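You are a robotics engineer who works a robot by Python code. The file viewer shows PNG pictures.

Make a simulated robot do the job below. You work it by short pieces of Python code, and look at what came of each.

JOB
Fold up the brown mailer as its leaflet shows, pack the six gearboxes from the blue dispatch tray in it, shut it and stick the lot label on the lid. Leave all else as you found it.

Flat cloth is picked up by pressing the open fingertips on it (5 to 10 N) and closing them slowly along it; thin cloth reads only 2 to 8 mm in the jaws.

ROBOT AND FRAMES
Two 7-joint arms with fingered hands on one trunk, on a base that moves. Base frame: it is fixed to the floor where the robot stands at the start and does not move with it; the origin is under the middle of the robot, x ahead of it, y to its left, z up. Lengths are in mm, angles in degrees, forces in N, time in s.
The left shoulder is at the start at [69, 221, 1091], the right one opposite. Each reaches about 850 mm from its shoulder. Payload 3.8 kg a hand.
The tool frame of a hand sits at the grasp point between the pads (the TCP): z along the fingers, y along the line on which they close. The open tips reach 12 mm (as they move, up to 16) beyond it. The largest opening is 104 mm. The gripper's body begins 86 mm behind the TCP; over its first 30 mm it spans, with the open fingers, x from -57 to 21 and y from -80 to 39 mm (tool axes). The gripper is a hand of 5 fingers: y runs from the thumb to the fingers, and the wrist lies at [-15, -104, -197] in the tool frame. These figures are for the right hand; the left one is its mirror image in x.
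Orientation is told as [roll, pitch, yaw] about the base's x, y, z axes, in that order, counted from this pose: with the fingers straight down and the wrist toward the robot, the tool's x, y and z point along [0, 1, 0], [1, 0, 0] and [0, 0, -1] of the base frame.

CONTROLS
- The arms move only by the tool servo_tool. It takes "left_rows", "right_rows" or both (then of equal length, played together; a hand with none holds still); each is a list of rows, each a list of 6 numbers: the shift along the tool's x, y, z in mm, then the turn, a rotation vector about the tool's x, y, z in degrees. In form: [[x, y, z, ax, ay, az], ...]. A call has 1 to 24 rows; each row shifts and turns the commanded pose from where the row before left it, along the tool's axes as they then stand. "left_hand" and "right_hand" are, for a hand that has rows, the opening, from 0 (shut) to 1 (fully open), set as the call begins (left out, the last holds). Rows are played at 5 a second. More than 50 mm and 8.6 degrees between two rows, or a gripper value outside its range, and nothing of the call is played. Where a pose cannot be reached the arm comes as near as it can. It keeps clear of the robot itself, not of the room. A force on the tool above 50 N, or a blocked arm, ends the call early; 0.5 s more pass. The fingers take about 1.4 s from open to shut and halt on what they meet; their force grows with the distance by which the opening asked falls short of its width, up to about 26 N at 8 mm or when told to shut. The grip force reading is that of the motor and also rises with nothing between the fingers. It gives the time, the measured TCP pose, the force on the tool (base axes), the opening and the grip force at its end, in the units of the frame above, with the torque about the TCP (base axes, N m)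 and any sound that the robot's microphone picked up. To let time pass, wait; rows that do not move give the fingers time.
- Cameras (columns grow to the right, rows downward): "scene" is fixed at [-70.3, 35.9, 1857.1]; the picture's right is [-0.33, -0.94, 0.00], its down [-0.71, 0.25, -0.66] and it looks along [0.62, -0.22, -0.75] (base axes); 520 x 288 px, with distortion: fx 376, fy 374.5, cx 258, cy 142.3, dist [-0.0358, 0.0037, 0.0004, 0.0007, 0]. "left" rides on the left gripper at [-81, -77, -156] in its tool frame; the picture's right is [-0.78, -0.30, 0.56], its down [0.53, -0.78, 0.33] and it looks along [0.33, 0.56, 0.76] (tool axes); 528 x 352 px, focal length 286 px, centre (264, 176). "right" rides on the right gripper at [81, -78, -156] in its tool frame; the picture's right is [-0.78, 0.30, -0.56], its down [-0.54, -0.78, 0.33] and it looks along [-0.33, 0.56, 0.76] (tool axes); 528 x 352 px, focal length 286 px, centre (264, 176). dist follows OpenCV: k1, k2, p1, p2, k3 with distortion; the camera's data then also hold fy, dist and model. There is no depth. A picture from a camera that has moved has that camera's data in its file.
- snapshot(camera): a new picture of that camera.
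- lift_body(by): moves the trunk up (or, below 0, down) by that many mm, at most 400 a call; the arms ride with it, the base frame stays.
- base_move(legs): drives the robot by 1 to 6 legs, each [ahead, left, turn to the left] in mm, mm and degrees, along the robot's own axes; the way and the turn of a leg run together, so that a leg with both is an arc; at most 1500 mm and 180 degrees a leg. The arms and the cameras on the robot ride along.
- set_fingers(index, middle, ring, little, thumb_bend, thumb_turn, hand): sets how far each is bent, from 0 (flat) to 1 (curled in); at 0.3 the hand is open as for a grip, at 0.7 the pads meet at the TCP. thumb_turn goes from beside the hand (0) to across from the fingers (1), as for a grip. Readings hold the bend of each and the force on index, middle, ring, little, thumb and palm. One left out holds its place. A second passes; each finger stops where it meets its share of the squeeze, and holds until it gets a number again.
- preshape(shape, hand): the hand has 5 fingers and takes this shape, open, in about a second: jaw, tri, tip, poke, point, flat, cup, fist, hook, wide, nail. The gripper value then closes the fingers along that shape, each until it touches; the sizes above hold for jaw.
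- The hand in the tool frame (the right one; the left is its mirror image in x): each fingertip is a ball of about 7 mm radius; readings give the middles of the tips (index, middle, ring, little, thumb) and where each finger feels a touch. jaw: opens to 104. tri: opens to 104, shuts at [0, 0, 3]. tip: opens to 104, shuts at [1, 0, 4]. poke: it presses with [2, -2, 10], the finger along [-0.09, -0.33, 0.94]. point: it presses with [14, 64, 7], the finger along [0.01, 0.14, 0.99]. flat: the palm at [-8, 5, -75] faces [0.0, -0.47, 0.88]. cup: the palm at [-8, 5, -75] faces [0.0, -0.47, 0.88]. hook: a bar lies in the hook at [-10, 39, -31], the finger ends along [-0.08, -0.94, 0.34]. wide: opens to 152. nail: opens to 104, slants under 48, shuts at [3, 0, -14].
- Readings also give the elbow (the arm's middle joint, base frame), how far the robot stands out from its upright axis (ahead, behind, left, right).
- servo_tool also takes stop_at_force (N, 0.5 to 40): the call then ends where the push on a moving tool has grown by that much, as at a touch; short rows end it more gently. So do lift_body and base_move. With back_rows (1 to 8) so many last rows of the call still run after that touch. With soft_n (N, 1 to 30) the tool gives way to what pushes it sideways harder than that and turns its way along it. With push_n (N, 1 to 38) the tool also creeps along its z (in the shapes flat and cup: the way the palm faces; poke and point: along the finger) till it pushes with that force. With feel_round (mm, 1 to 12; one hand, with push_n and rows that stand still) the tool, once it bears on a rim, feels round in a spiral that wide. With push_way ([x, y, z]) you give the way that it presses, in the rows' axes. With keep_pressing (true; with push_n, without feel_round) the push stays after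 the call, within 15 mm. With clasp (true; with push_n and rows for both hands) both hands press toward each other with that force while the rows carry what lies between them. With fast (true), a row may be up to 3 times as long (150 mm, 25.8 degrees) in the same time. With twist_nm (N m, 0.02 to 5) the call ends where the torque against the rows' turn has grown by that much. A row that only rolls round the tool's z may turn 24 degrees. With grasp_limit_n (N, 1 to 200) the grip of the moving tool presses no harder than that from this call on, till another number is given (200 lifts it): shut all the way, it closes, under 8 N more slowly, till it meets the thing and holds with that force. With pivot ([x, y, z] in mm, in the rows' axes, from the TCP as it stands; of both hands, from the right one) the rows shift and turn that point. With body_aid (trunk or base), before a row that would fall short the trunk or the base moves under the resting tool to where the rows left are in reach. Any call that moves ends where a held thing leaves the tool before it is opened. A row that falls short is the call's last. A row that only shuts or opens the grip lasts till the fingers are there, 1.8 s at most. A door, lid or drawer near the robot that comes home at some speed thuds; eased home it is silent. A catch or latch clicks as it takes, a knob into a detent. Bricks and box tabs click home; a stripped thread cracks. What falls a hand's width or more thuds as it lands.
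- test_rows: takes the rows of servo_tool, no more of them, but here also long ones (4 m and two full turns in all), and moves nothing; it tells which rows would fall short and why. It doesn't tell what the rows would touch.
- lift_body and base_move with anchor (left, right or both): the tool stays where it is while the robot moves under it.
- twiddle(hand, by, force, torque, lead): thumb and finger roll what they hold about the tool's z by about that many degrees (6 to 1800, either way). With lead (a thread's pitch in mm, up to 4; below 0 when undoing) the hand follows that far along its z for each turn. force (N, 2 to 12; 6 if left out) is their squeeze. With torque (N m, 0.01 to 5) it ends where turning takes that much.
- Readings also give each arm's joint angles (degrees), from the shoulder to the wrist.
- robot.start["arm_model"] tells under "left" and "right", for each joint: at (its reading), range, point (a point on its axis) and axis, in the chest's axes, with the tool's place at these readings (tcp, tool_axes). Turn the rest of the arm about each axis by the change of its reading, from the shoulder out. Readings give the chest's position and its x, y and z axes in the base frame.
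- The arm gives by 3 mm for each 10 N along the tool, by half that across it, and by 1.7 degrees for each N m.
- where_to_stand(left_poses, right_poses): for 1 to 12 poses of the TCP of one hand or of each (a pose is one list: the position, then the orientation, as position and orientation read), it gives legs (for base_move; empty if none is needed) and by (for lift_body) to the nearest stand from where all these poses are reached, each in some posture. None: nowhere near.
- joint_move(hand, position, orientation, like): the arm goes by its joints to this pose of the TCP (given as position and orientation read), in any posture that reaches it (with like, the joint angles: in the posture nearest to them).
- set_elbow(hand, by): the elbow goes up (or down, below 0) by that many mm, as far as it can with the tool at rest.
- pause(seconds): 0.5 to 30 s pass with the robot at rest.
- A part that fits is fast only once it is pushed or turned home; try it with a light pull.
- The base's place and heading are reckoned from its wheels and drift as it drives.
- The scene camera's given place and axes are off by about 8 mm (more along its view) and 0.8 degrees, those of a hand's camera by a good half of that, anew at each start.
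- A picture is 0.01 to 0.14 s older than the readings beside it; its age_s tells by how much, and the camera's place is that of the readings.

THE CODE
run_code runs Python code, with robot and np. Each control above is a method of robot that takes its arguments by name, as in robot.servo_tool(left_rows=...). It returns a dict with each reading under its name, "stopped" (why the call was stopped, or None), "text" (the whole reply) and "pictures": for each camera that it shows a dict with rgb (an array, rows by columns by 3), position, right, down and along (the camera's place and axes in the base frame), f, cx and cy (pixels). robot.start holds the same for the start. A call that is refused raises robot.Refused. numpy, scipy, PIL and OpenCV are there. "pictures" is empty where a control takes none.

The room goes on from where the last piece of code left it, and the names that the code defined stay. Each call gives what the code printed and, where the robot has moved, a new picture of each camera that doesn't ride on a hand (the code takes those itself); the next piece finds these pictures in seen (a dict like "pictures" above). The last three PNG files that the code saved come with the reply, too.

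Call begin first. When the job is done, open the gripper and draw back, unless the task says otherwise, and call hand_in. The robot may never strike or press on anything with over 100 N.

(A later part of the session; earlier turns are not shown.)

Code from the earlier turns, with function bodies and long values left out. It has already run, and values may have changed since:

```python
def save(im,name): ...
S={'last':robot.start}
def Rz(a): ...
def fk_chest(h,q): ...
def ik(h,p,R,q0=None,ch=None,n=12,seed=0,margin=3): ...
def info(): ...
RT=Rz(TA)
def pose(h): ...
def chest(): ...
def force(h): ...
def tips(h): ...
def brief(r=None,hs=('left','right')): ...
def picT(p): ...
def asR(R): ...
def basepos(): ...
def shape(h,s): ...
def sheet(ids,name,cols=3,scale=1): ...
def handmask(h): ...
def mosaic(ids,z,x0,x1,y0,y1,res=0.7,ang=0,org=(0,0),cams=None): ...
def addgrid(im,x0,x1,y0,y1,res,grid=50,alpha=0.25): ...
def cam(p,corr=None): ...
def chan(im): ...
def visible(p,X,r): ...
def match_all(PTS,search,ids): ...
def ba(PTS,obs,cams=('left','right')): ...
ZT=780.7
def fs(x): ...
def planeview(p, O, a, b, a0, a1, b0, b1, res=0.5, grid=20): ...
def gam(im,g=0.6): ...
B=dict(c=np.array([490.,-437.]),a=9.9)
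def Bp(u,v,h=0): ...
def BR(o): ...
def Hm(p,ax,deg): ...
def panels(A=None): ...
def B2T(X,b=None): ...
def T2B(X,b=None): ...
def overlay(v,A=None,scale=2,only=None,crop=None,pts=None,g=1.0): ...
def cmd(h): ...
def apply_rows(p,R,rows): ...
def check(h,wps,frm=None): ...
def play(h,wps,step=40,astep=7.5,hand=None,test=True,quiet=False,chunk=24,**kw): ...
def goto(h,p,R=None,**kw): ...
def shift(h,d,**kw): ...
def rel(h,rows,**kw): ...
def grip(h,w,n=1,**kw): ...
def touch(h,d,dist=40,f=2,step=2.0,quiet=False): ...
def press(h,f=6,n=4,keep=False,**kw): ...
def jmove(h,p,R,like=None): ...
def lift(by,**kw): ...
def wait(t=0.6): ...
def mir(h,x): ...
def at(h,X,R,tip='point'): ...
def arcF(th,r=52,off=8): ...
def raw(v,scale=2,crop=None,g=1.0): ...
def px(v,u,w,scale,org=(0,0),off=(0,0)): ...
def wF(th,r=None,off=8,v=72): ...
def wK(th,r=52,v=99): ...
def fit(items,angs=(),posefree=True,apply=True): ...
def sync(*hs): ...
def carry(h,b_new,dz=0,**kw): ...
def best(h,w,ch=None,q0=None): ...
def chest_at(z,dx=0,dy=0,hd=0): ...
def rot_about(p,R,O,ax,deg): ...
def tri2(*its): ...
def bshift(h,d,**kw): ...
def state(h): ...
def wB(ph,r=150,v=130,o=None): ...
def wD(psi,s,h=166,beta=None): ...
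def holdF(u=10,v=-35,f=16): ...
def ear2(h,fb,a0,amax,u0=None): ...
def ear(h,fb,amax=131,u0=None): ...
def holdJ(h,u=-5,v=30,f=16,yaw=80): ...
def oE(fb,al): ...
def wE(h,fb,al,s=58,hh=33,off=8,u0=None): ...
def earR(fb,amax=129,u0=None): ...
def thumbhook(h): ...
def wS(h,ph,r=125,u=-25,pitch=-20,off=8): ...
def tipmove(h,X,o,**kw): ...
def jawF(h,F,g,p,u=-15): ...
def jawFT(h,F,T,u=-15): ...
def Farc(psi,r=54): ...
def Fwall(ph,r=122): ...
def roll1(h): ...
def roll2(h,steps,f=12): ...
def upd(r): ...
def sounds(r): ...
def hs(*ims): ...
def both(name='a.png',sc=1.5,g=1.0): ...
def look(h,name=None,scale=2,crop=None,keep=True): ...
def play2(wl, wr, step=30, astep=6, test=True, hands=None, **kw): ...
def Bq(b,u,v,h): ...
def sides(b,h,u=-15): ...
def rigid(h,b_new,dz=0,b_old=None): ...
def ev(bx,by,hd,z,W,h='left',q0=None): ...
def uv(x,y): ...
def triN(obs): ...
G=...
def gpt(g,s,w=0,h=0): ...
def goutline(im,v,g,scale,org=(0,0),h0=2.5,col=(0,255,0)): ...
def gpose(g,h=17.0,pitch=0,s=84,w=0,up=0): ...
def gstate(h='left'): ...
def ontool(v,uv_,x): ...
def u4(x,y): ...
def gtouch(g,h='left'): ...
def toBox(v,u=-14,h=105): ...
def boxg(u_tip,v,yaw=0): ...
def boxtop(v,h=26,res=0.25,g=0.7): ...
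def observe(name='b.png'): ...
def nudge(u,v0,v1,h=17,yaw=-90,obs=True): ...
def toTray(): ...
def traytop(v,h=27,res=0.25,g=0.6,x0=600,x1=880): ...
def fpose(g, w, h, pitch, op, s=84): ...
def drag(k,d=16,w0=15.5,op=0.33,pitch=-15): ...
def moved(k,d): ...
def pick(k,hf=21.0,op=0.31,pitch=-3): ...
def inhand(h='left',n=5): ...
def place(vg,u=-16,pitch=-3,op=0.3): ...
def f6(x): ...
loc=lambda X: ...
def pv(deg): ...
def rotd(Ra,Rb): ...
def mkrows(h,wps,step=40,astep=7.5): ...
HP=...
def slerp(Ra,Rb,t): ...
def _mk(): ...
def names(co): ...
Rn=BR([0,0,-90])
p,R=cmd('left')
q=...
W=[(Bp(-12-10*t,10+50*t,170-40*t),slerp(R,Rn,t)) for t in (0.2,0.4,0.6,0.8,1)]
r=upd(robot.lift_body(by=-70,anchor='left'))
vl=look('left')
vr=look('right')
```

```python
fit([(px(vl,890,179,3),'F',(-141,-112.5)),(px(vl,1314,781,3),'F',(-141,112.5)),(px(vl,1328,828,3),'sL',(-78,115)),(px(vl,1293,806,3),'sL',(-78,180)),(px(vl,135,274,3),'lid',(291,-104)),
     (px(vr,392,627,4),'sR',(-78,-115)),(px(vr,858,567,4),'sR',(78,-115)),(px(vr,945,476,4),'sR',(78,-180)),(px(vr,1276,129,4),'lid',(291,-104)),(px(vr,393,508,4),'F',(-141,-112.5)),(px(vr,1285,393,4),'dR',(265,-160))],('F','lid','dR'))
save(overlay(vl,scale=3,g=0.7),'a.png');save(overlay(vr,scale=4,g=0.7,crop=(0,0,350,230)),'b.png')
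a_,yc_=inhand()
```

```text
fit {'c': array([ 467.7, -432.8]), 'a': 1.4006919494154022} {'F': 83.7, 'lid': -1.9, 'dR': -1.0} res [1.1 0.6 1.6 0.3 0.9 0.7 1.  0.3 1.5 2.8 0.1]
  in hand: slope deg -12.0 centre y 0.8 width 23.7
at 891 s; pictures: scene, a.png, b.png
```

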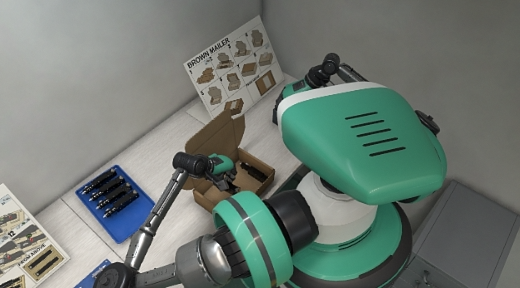

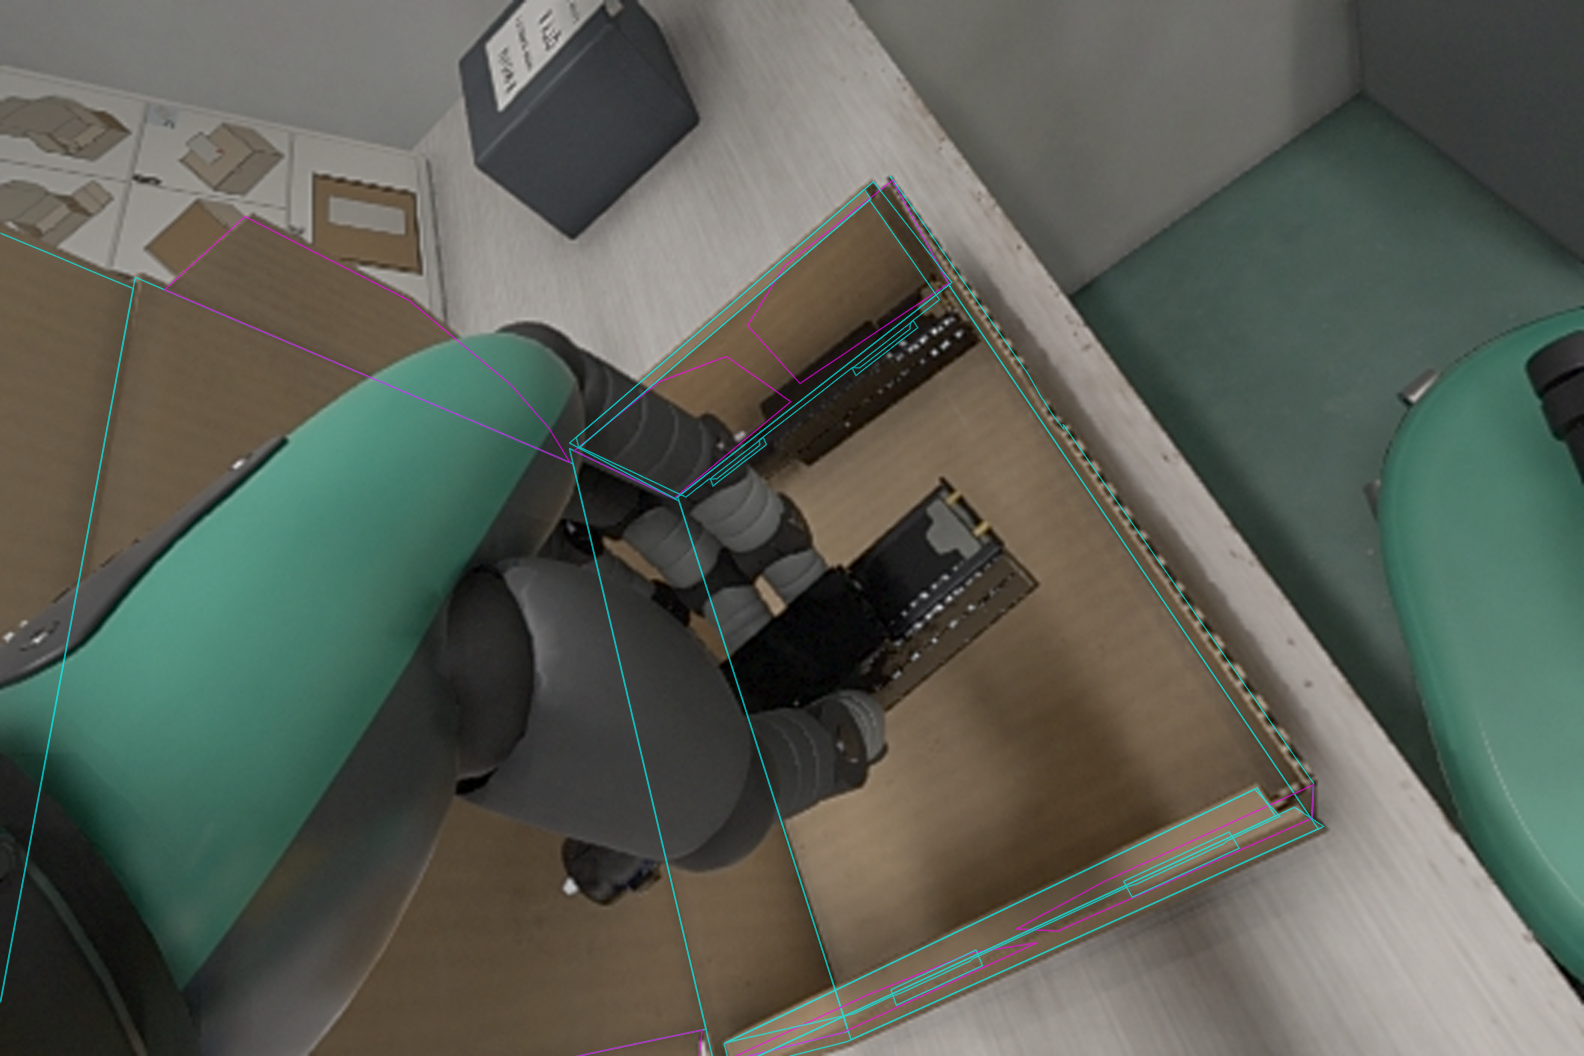

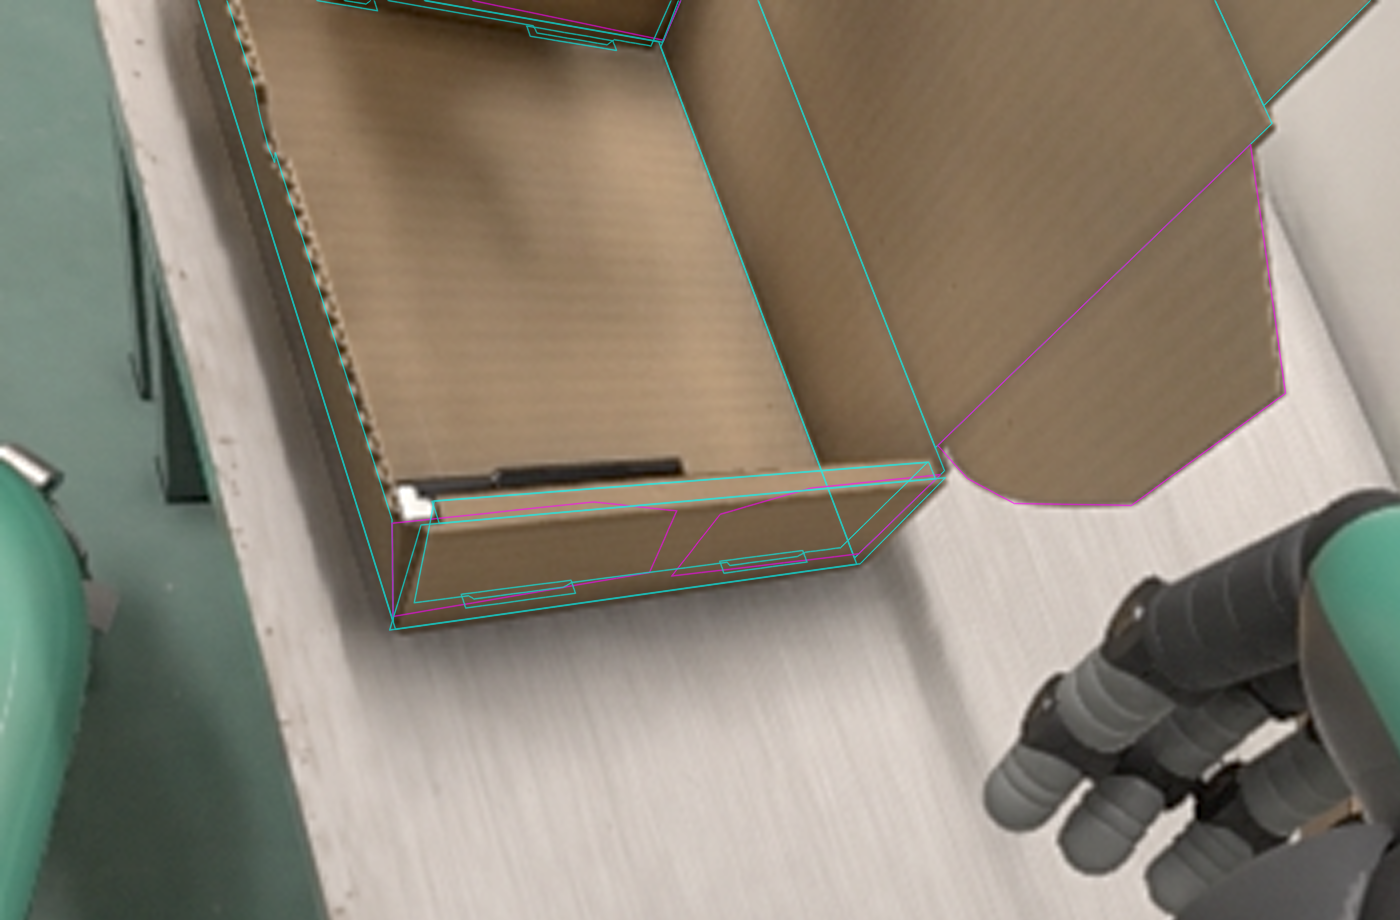

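```python
def setdown(vg,u=-16,pitch=-3,op=0.3,ay=None):
    h='left';a,yc=ay or inhand();o=BR([0,pitch,-90+a]);v=vg+yc
    play(h,[(Bp(u,v,100),o)],step=20,astep=5,quiet=True,stop_at_force=8)
    if S['last']['stopped'] or S['last']['left_width']<12:print('LOST or STOPPED');return
    r=play(h,[(Bp(u,v,40),o)],step=5,quiet=True,stop_at_force=3);gstate()
    if r['stopped']:return
    r=touch(h,[0,0,-1],22,f=2.5,step=1.5,quiet=True);gstate()
    if pose(h)[0][2]-ZT>31:print('HIGH');return
    grip(h,op,3);sync(h);p=T2B(cmd(h)[0])
    play(h,[(Bp(p[0],p[1],50),cmd(h)[1]),(Bp(p[0],p[1],100),cmd(h)[1])],quiet=True,step=12)
    return observe()
v=setdown(-20,ay=(a_,yc_))
if v is None:both(g=0.7)
```

```text
F [-0.8 -0.6 -0.1] w 16.3 ff [6.3, 4.0, 1.4, 0.0, 11.9, 0.1] p [ 452.2 -452.2   39.5]
EXTRA {'stopped in row 14 (left hand)': "the force on the tool changed by as much as was asked; the commanded pose now lies on the row's line, as far along as the tool got"}
  F [-0.8  0.3  0.9] w 16.4 ff [7.1, 3.1, 1.7, 0.0, 12.2, 0.0] p [ 452.9 -450.6   23. ]
at 907 s; pictures: scene, b.png
```

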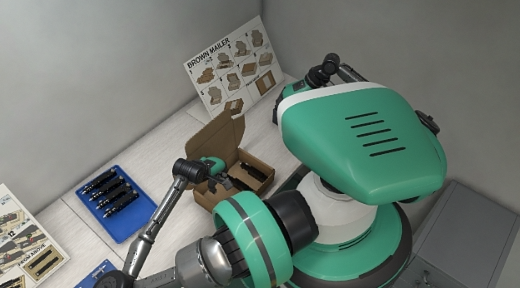

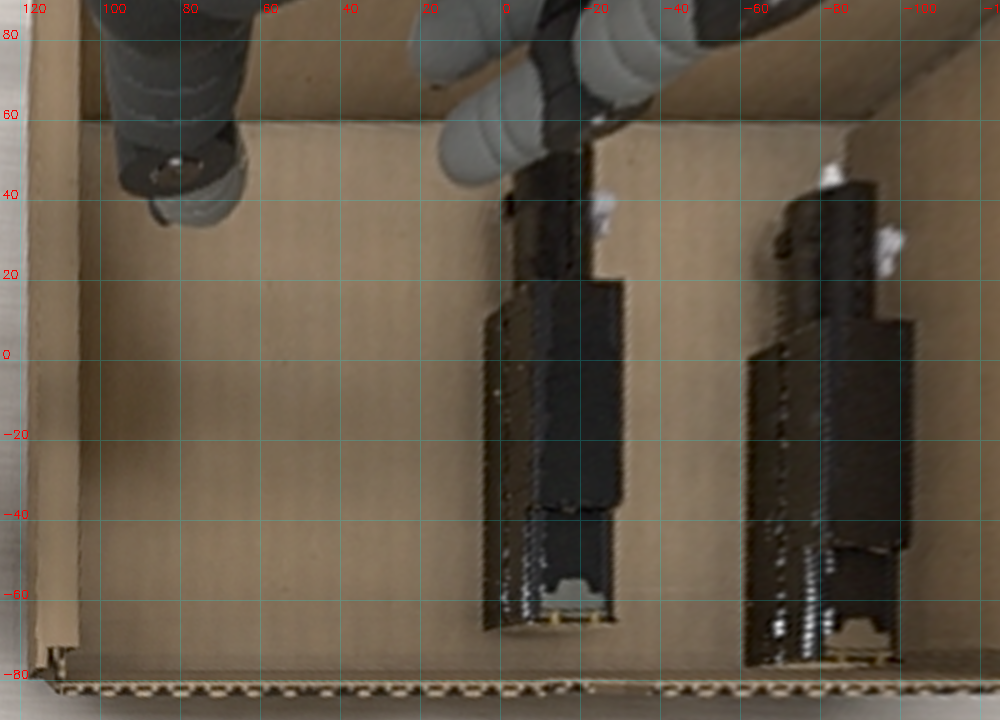

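```python
def fdrag(u,v,du,dv,f=1.5,yaw=-90,h='left',obs=True):
    o=BR([0,0,yaw])
    play(h,[at(h,Bp(u,v,100),o,'point'),at(h,Bp(u,v,60),o,'point')],quiet=True,step=20,stop_at_force=6)
    if S['last']['stopped']:return
    r=play(h,[at(h,Bp(u,v,41),o,'point')],quiet=True,step=4,stop_at_force=3)
    if r['stopped']:return
    r=touch(h,[0,0,-1],12,f=1.5,step=1,quiet=True);wait(0.5);state(h)
    r=rel(h,[[0]*6]*3,push_n=f);n=int(np.ceil(np.hypot(du,dv)/1.5));d=cmd(h)[1].T@Rz(B['a'])@np.array([du,dv,0.])/n
    r=rel(h,[list(d)+[0,0,0]]*n,push_n=f);state(h)
    sync(h);shift(h,[0,0,15],step=8,quiet=True);sync(h);shift(h,[0,0,55],quiet=True)
    if obs:return observe()
shape('left','point');sync('left')
v=fdrag(-12,-92,14,7)
```

```text
EXTRA {'stopped in row 11 (left hand)': "the force on the tool changed by as much as was asked; the commanded pose now lies on the row's line, as far along as the tool got"}
  F [0.3 0.6 2.2] ff [2.1, 0.0, 0.0, 0.0, 0.0, 0.0] touch [[-11.0, -94.0, 28.0], None, None, None, None] tips [[-11.0, -94.0, 33.0], [13.0, -24.0, 91.0], [-15.0, -62.0, 61.0]]
  F [-0.3 -0.3  1.8] ff [2.0, 0.0, 0.1, 0.0, 0.1, 0.1] touch [[3.0, -86.0, 29.0], None, None, None, None] tips [[2.0, -86.0, 34.0], [28.0, -17.0, 91.0], [-0.0, -55.0, 61.0]]
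at 928 s; pictures: scene, b.png
```

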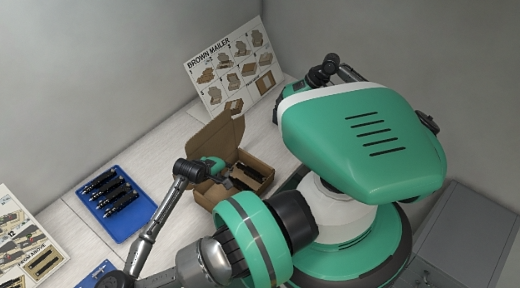

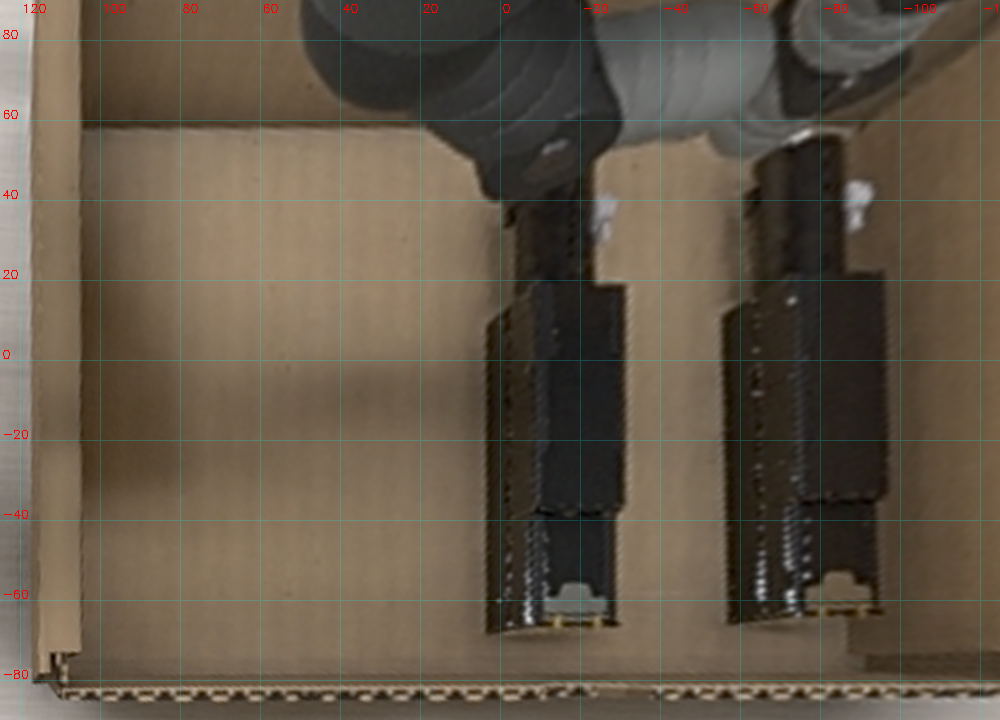

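```python
v=fdrag(-9,-14,4,-40)
```

```text
EXTRA {'stopped in row 10 (left hand)': "the force on the tool changed by as much as was asked; the commanded pose now lies on the row's line, as far along as the tool got"}
  F [-0.3  1.   1.9] ff [1.5, 0.0, 0.1, 0.0, 0.0, 0.1] touch [[-8.0, -13.0, 29.0], None, None, None, None] tips [[-8.0, -13.0, 33.0], [17.0, 57.0, 90.0], [-11.0, 18.0, 60.0]]
Traceback (most recent call last):
  File "code156", line 1, in <module>
    v=fdrag(-9,-14,4,-40)
  File "code155", line 10, in fdrag
    r=rel(h,[list(d)+[0,0,0]]*n,push_n=f);state(h)
  File "code32", line 46, in rel
    r=upd(robot.servo_tool(**{h+'_rows':rows},**kw))
          ~~~~~~~~~~~~~~~~^^^^^^^^^^^^^^^^^^^^^^^^^
Refused: the rows must be a list of 1 to 24 entries
at 936 s; pictures: scene
```

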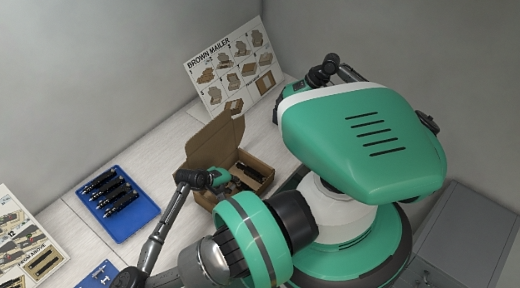

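```python
def fslide(du,dv,f=1.5,h='left'):
    n=min(24,int(np.ceil(np.hypot(du,dv)/1.5)));d=cmd(h)[1].T@Rz(B['a'])@np.array([du,dv,0.])/n
    r=rel(h,[list(d)+[0,0,0]]*n,push_n=f);state(h)
    sync(h);shift(h,[0,0,15],step=8,quiet=True);sync(h);shift(h,[0,0,55],quiet=True)
def fdrag(u,v,du,dv,f=1.5,yaw=-90,h='left',obs=True):
    o=BR([0,0,yaw])
    if S['last'][h+'_shape']!='point':shape(h,'point');sync(h)
    play(h,[at(h,Bp(u,v,100),o,'point'),at(h,Bp(u,v,60),o,'point')],quiet=True,step=20,stop_at_force=6)
    if S['last']['stopped']:return
    r=play(h,[at(h,Bp(u,v,41),o,'point')],quiet=True,step=4,stop_at_force=3)
    if r['stopped']:return
    r=touch(h,[0,0,-1],12,f=1.5,step=1,quiet=True);wait(0.5);state(h)
    r=rel(h,[[0]*6]*3,push_n=f);fslide(du,dv,f,h)
    if obs:return observe()
def observe(name='b.png',v=75):
    play('left',[(Bp(5,v,115),BR([0,0,-75]))],quiet=True,step=25)
    if S['last']['left_shape']!='jaw':shape('left','jaw')
    grip('left',0,3);sync('left');v=look('left');save(boxtop(v,27),name);return v
fslide(4,-40);v=observe()
```

```text
F [-0.4 -0.4  0.3] ff [0.4, 0.0, 0.0, 0.0, 0.1, 0.0] touch [[-4.0, -52.0, 29.0], None, None, None, None] tips [[-4.0, -52.0, 35.0], [20.0, 17.0, 91.0], [-8.0, -22.0, 61.0]]
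at 952 s; pictures: scene, b.png
```

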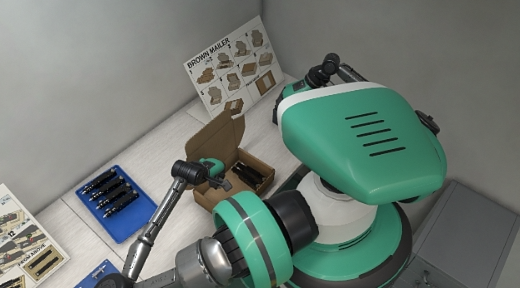

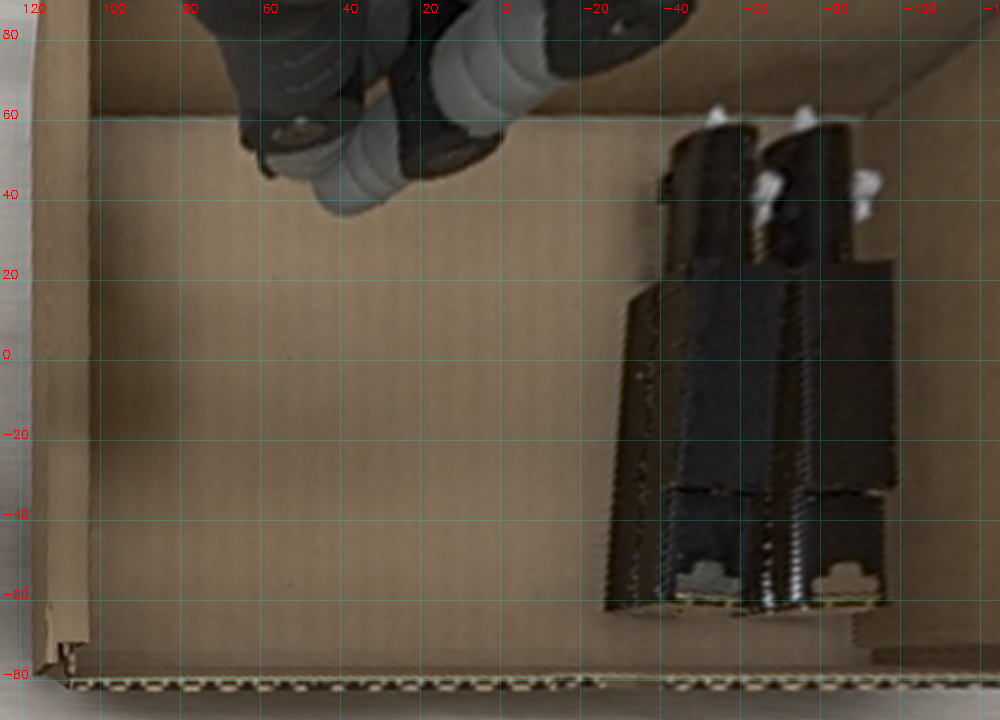

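```python
G.pop(2,None)
play('left',toTray()+[([700,-80,ZT+90],[0,0,0])],quiet=True,hand=0.33);sync('left')
v=look('left');save(traytop(v,x0=660),'a.png')
r=drag(3,d=13)
v=look('left');im=np.ascontiguousarray(raw(v,4,(150,50,420,340),g=0.6))
g2=list(G[3]);g2[0]-=13.5;g2[1]+=1.1
goutline(im,v,g2,4,(150,50),h0=4);goutline(im,v,G[4],4,(150,50),h0=4);save(im,'b.png')
```

```text
EXTRA {'stopped in row 5 (left hand)': "the force on the tool changed by as much as was asked; the commanded pose now lies on the row's line, as far along as the tool got"}
  touch [None, [9.1, 10.5, 30.3], None, None, None] tips [[12.3, -6.4, 35.3], [11.4, 10.8, 35.5], [11.2, 27.8, 37.8], [10.2, 41.7, 51.6], [-36.0, -0.5, 23.8]] [0.2, 0.7, 0.0, 0.0, 0.0, 0.0]
  touch [None, [1.3, 10.6, 28.0], None, None, None] tips [[1.0, -6.2, 35.5], [1.7, 10.7, 35.1], [-0.1, 28.0, 38.0], [-1.1, 41.9, 51.8], [-47.3, -0.4, 24.0]] [0.0, 1.4, 0.0, 0.1, 0.0, 0.0]
[0.3 0.5 2.3]
at 962 s; pictures: scene, a.png, b.png
```

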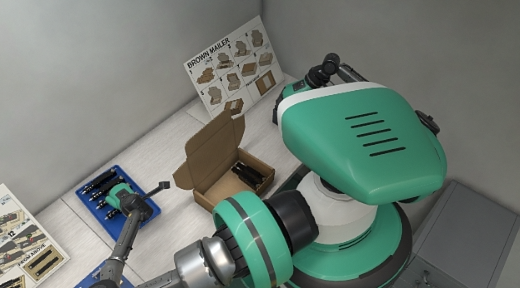

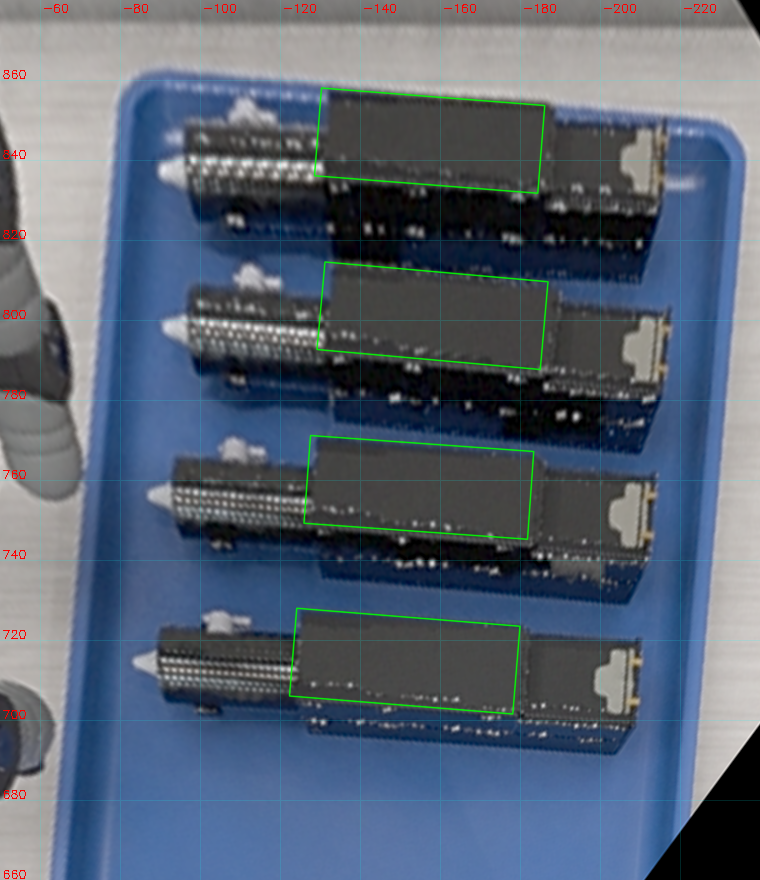

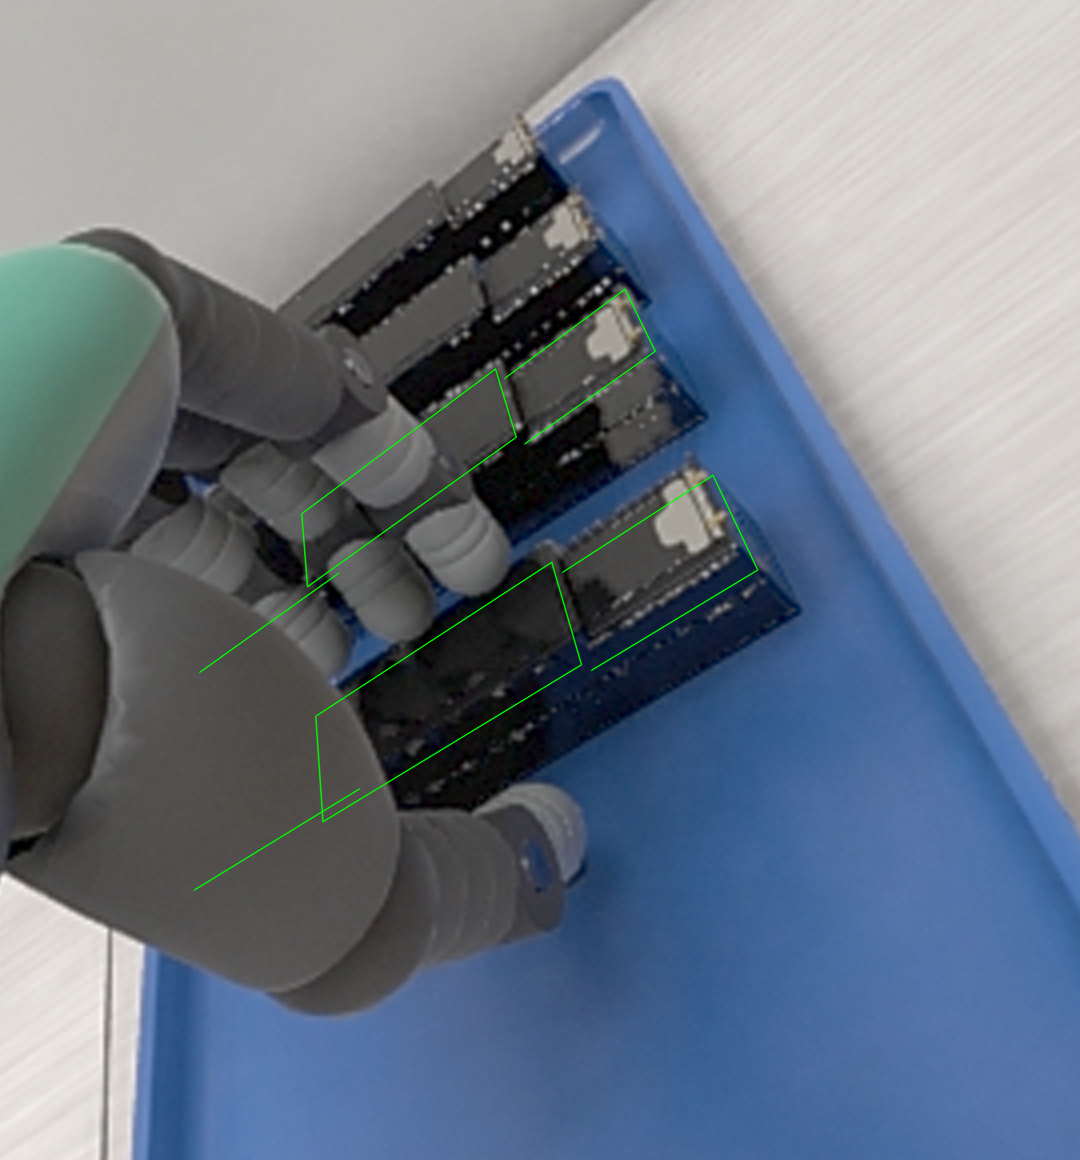

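```python
def fine(h,w,n=2):
    for i in range(n):
        sync(h);e=np.array(w[0])-cmd(h)[0]
        if np.linalg.norm(e)<0.9 and rotd(cmd(h)[1],w[1])<0.6:break
        play(h,[w],quiet=True,test=False,step=5)
def pick(k,hf=21.0,op=0.31,pitch=-3):
    g=G[k];h='left';sync(h)
    shift(h,[0,0,4],quiet=True,test=False)
    w=fpose(g,19.5,38,-12,op);r=play(h,[w],quiet=True,hand=op,step=4);fine(h,w)
    r=play(h,[fpose(g,19.2,hf,pitch,op)],quiet=True,step=1.5,astep=2,stop_at_force=4);gtouch(g)
    if r['stopped']:return False
    r=grip(h,0,5,grasp_limit_n=13);gtouch(g)
    shift(h,[0,0,6],step=2,quiet=True);shift(h,[0,0,25],step=6,quiet=True);wait(1.0);gstate();print('  mean F',S['last']['left_mean force']);sync(h)
    return S['last']['left_width']>12
def drag(k,d=14,w0=15.5,op=0.33,pitch=-15):
    g=G[k];h='left'
    w=fpose(g,w0,41,pitch,op);play(h,[fpose(g,w0,60,pitch,op),w],quiet=True,hand=op,step=20);fine(h,w)
    r=touch(h,[0,0,-1],14,f=1.5,step=1.0,quiet=True);wait(0.5);gtouch(g)
    sync(h);r=shift(h,Rz(g[2])@[-d,0,-0.5],step=2,quiet=True,stop_at_force=5);wait(0.5);gtouch(g);print(force(h))
    return r
for k in (3,4,5,6):G[k][1]-=1.2
moved(3,10);ok=pick(3);print(ok)
v=look('left');save(raw(v,4,(150,50,420,340),g=0.6),'a.png')
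```

```text
touch [] tips [[18.1, -5.0, 20.9], [18.1, 12.6, 20.8], [18.4, 30.2, 23.8], [20.0, 44.1, 37.6], [-28.2, 1.9, 19.4]] [0.0, 0.0, 0.0, 0.0, 0.0, 0.0]
  touch [[6.5, -4.2, 20.7], [4.1, 12.4, 20.6], [1.8, 28.7, 24.5], None, [-18.7, 0.4, 20.6]] tips [[10.5, -3.2, 20.3], [8.3, 12.8, 21.0], [6.4, 29.8, 25.1], [4.6, 45.1, 36.8], [-23.4, 1.3, 19.6]] [6.5, 4.1, 1.4, 0.1, 12.1, 0.1]
  F [ 0.  -0.4  0.3] w 17.6 ff [6.1, 5.3, 1.4, 0.0, 13.0, 0.0] p [ 700.7 -160.3   54.8]
  mean F [-0.02, 0.1, -0.4]
True
at 975 s; pictures: scene, a.png
```

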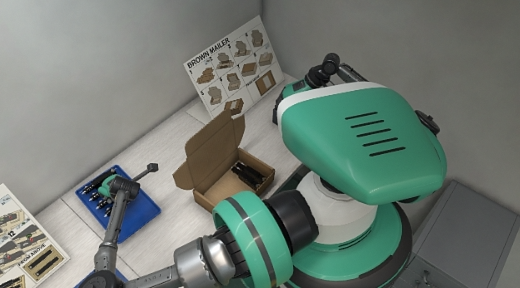

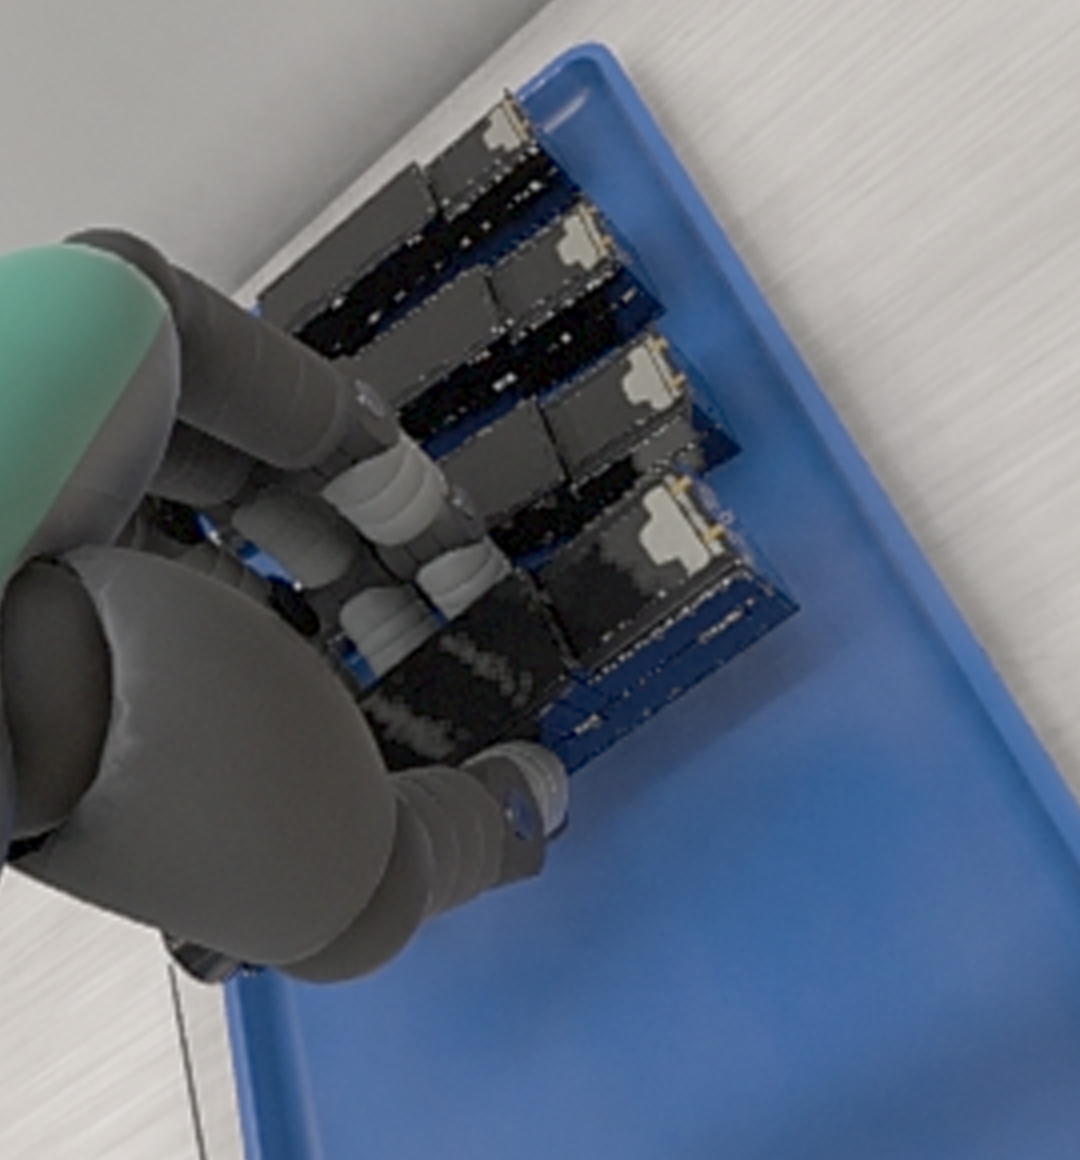

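```python
def bring(vg,u=-14):
    h='left';a,yc=inhand()
    W=toBox(vg,u)[:-1]+[(Bp(u,vg,105),BR([0,-3,-90+a]))]
    for w in W:assert asR(w[1])[2,2]<-0.95
    r=play(h,W,step=25,astep=6,quiet=True);gstate()
    if r['stopped'] or S['last']['left_width']<12:print('LOST');return
    fine(h,W[-1]);return setdown(vg,u)
del place
v=bring(5)
if v is None:both(g=0.7)
```

```text
in hand: slope deg -6.4 centre y -1.5 width 23.0
  F [-0.5 -0.2 -0.6] w 16.2 ff [6.6, 4.8, 0.7, 0.0, 12.1, 0.0] p [ 452.4 -428.1  106.1]
  in hand: slope deg -6.1 centre y -1.4 width 23.0
  F [-0.3 -0.2  0. ] w 15.9 ff [7.1, 3.9, 0.9, 0.0, 12.0, 0.1] p [ 453.4 -429.3   38.5]
EXTRA {'stopped in row 14 (left hand)': "the force on the tool changed by as much as was asked; the commanded pose now lies on the row's line, as far along as the tool got"}
  F [-0.6 -0.1  1.7] w 16.6 ff [7.8, 4.2, 0.7, 0.1, 13.1, 0.0] p [ 453.3 -429.9   23.6]
at 1002 s; pictures: scene, b.png
```

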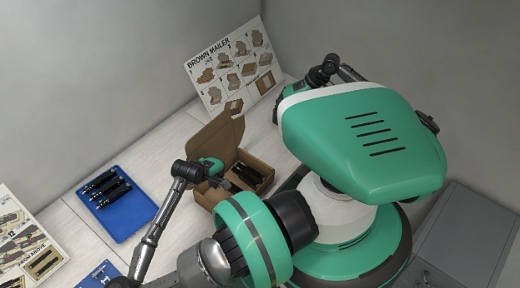

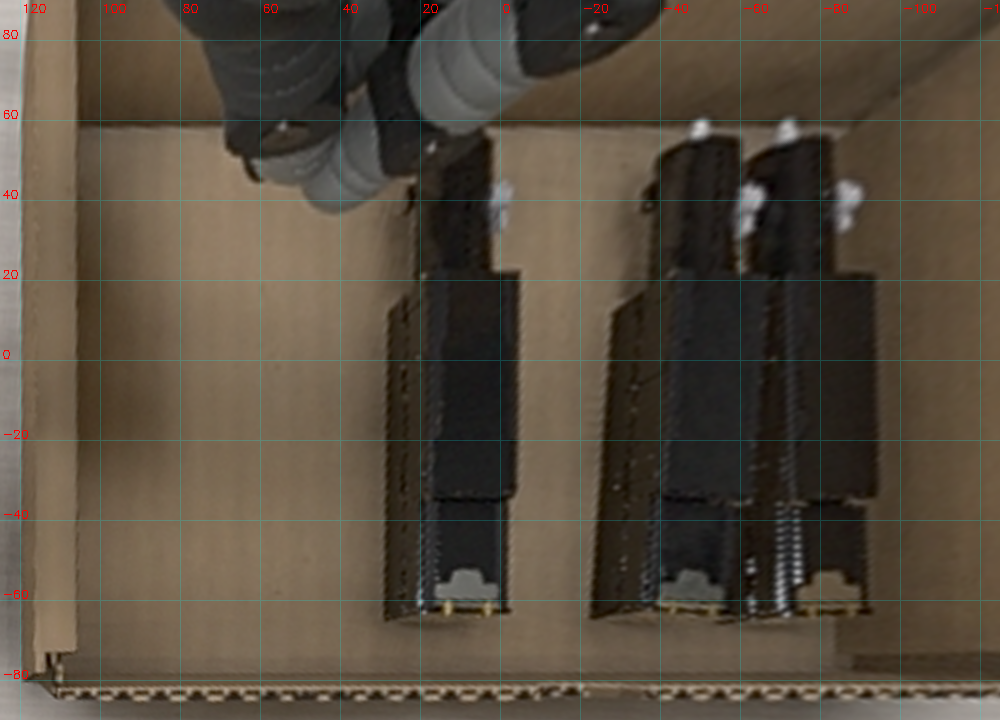

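```python
v=fdrag(-9,11,2,-40,f=2.0)
```

```text
EXTRA {'stopped in row 10 (left hand)': "the force on the tool changed by as much as was asked; the commanded pose now lies on the row's line, as far along as the tool got"}
  F [ 0.  -0.7  1.2] ff [0.5, 0.0, 0.0, 0.0, 0.1, 0.1] touch [[-9.0, 12.0, 27.0], None, None, None, None] tips [[-10.0, 12.0, 34.0], [13.0, 82.0, 90.0], [-12.0, 42.0, 60.0]]
  F [-0.3  0.9  0.8] ff [1.2, 0.0, 0.0, 0.0, 0.0, 0.0] touch [[-6.0, -30.0, 29.0], None, None, None, None] tips [[-6.0, -30.0, 35.0], [16.0, 42.0, 91.0], [-9.0, 2.0, 61.0]]
at 1030 s; pictures: scene, b.png
```

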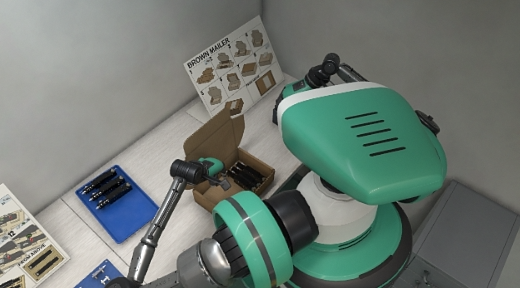

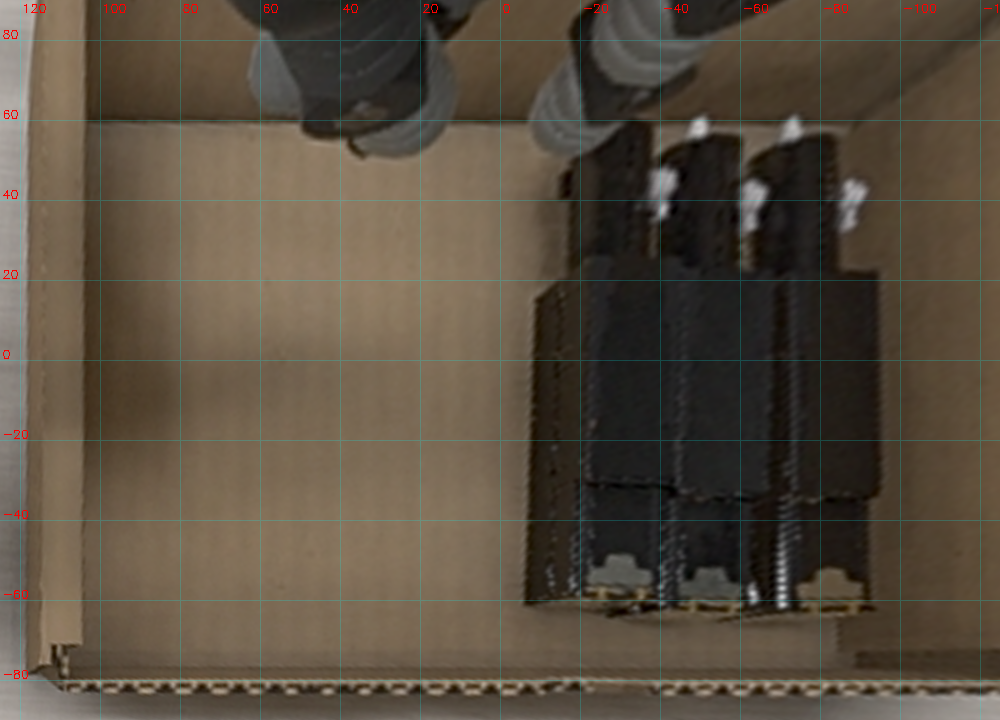

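```python
G.pop(3,None)
play('left',toTray()+[([730,-120,ZT+90],[0,0,0])],quiet=True,hand=0.33);sync('left')
r=drag(4,d=14)
v=look('left');im=np.ascontiguousarray(raw(v,4,(150,50,420,340),g=0.6))
g2=list(G[4]);g2[0]-=14;g2[1]+=1.1
goutline(im,v,g2,4,(150,50),h0=4);goutline(im,v,G[5],4,(150,50),h0=4);save(im,'b.png')
```

```text
touch [] tips [[15.9, -5.9, 26.1], [15.7, 10.9, 26.8], [15.7, 28.5, 30.0], [14.0, 42.6, 41.5], [-31.6, -0.2, 13.9]] [0.1, 0.0, 0.0, 0.0, 0.0, 0.0]
  touch [] tips [[1.8, -5.1, 24.3], [1.6, 11.7, 25.0], [1.6, 29.3, 28.2], [-0.1, 43.4, 39.7], [-45.7, 0.7, 12.1]] [0.0, 0.0, 0.0, 0.0, 0.0, 0.1]
[0.1 0.1 0.1]
at 1047 s; pictures: scene, b.png
```

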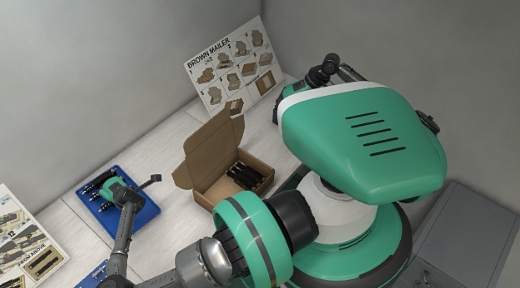

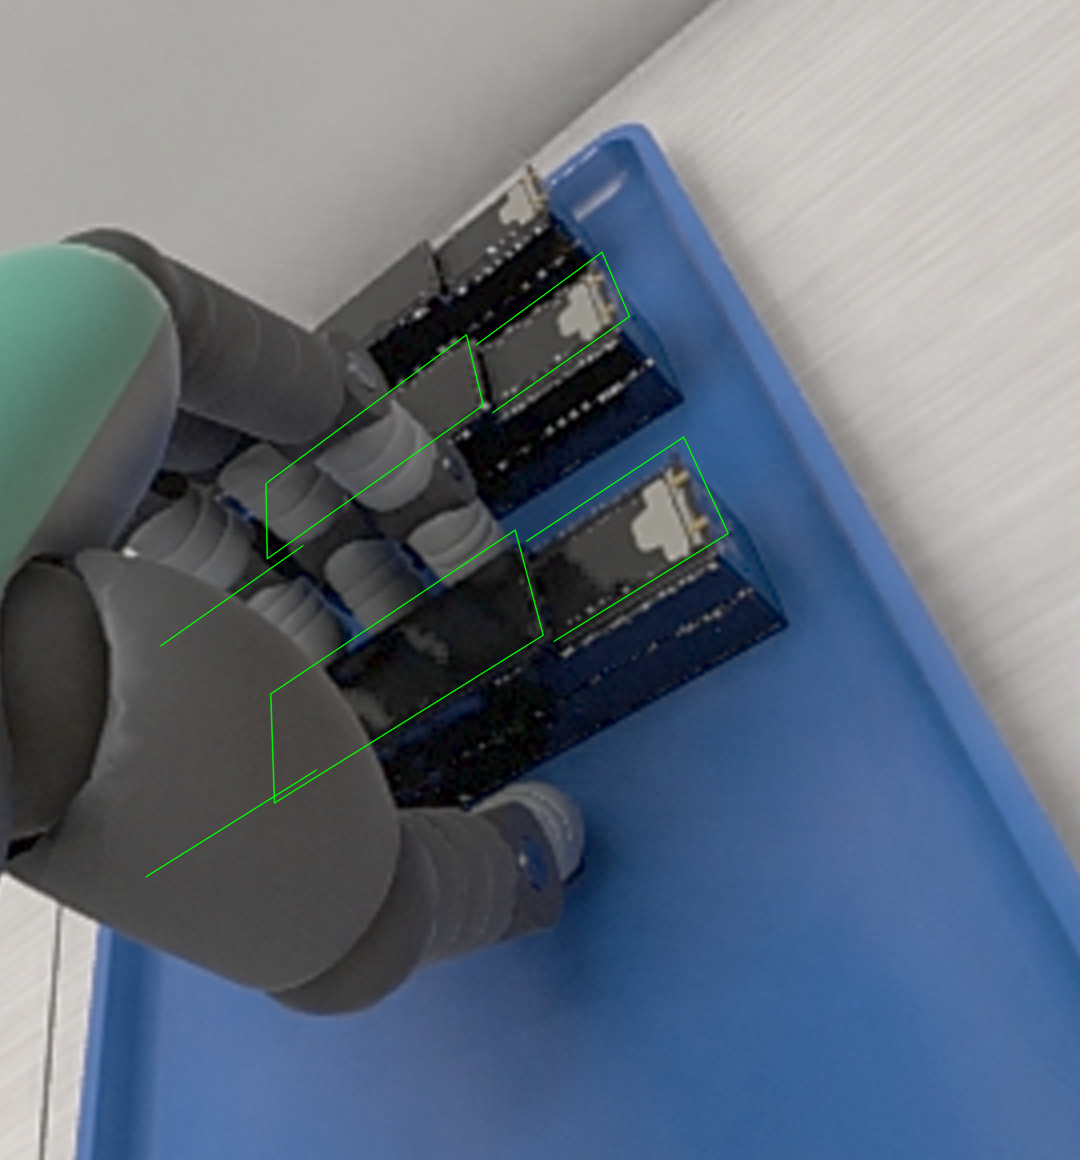

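```python
moved(4,15.5);ok=pick(4);print(ok)
v=look('left');save(raw(v,4,(150,50,420,340),g=0.6),'a.png')
if ok:
    v=bring(50)
    if v is None:both('c.png',g=0.7)
```

```text
touch [] tips [[18.5, -5.6, 20.4], [18.6, 12.0, 21.7], [18.6, 28.7, 25.6], [20.3, 43.2, 36.6], [-28.7, -0.1, 19.8]] [0.0, 0.0, 0.0, 0.1, 0.0, 0.0]
  touch [[5.1, -6.8, 21.1], [5.4, 10.9, 21.3], [3.8, 28.6, 24.7], None, [-17.2, -0.6, 20.7]] tips [[8.9, -7.0, 19.8], [10.0, 11.1, 21.8], [9.3, 28.7, 25.3], [3.5, 42.3, 36.7], [-22.7, -1.1, 20.0]] [8.5, 2.8, 1.7, 0.1, 12.9, 0.0]
  F [ 0.2 -0.4 -0.1] w 15.9 ff [8.2, 2.9, 1.8, 0.0, 13.0, 0.0] p [ 736.5 -166.3   54.7]
  mean F [0.26, 0.06, -0.27]
True
  in hand: slope deg -1.0 centre y -1.5 width 22.8
  F [ 0.1  0.2 -0.6] w 15.2 ff [8.2, 2.5, 2.0, 0.0, 12.7, 0.0] p [ 453.4 -384.1  108.3]
  in hand: slope deg -3.1 centre y -1.6 width 22.5
  F [-0.2  0.4  0.2] w 15.7 ff [8.8, 2.8, 1.4, 0.0, 13.0, 0.0] p [ 451.8 -382.6   38.2]
EXTRA {'stopped in row 13 (left hand)': "the force on the tool changed by as much as was asked; the commanded pose now lies on the row's line, as far along as the tool got"}
  F [-0.6 -0.1  0.5] w 15.7 ff [8.7, 3.3, 1.9, 0.0, 13.9, 0.0] p [ 451.5 -383.7   23.3]
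at 1088 s; pictures: scene, a.png, b.png
```

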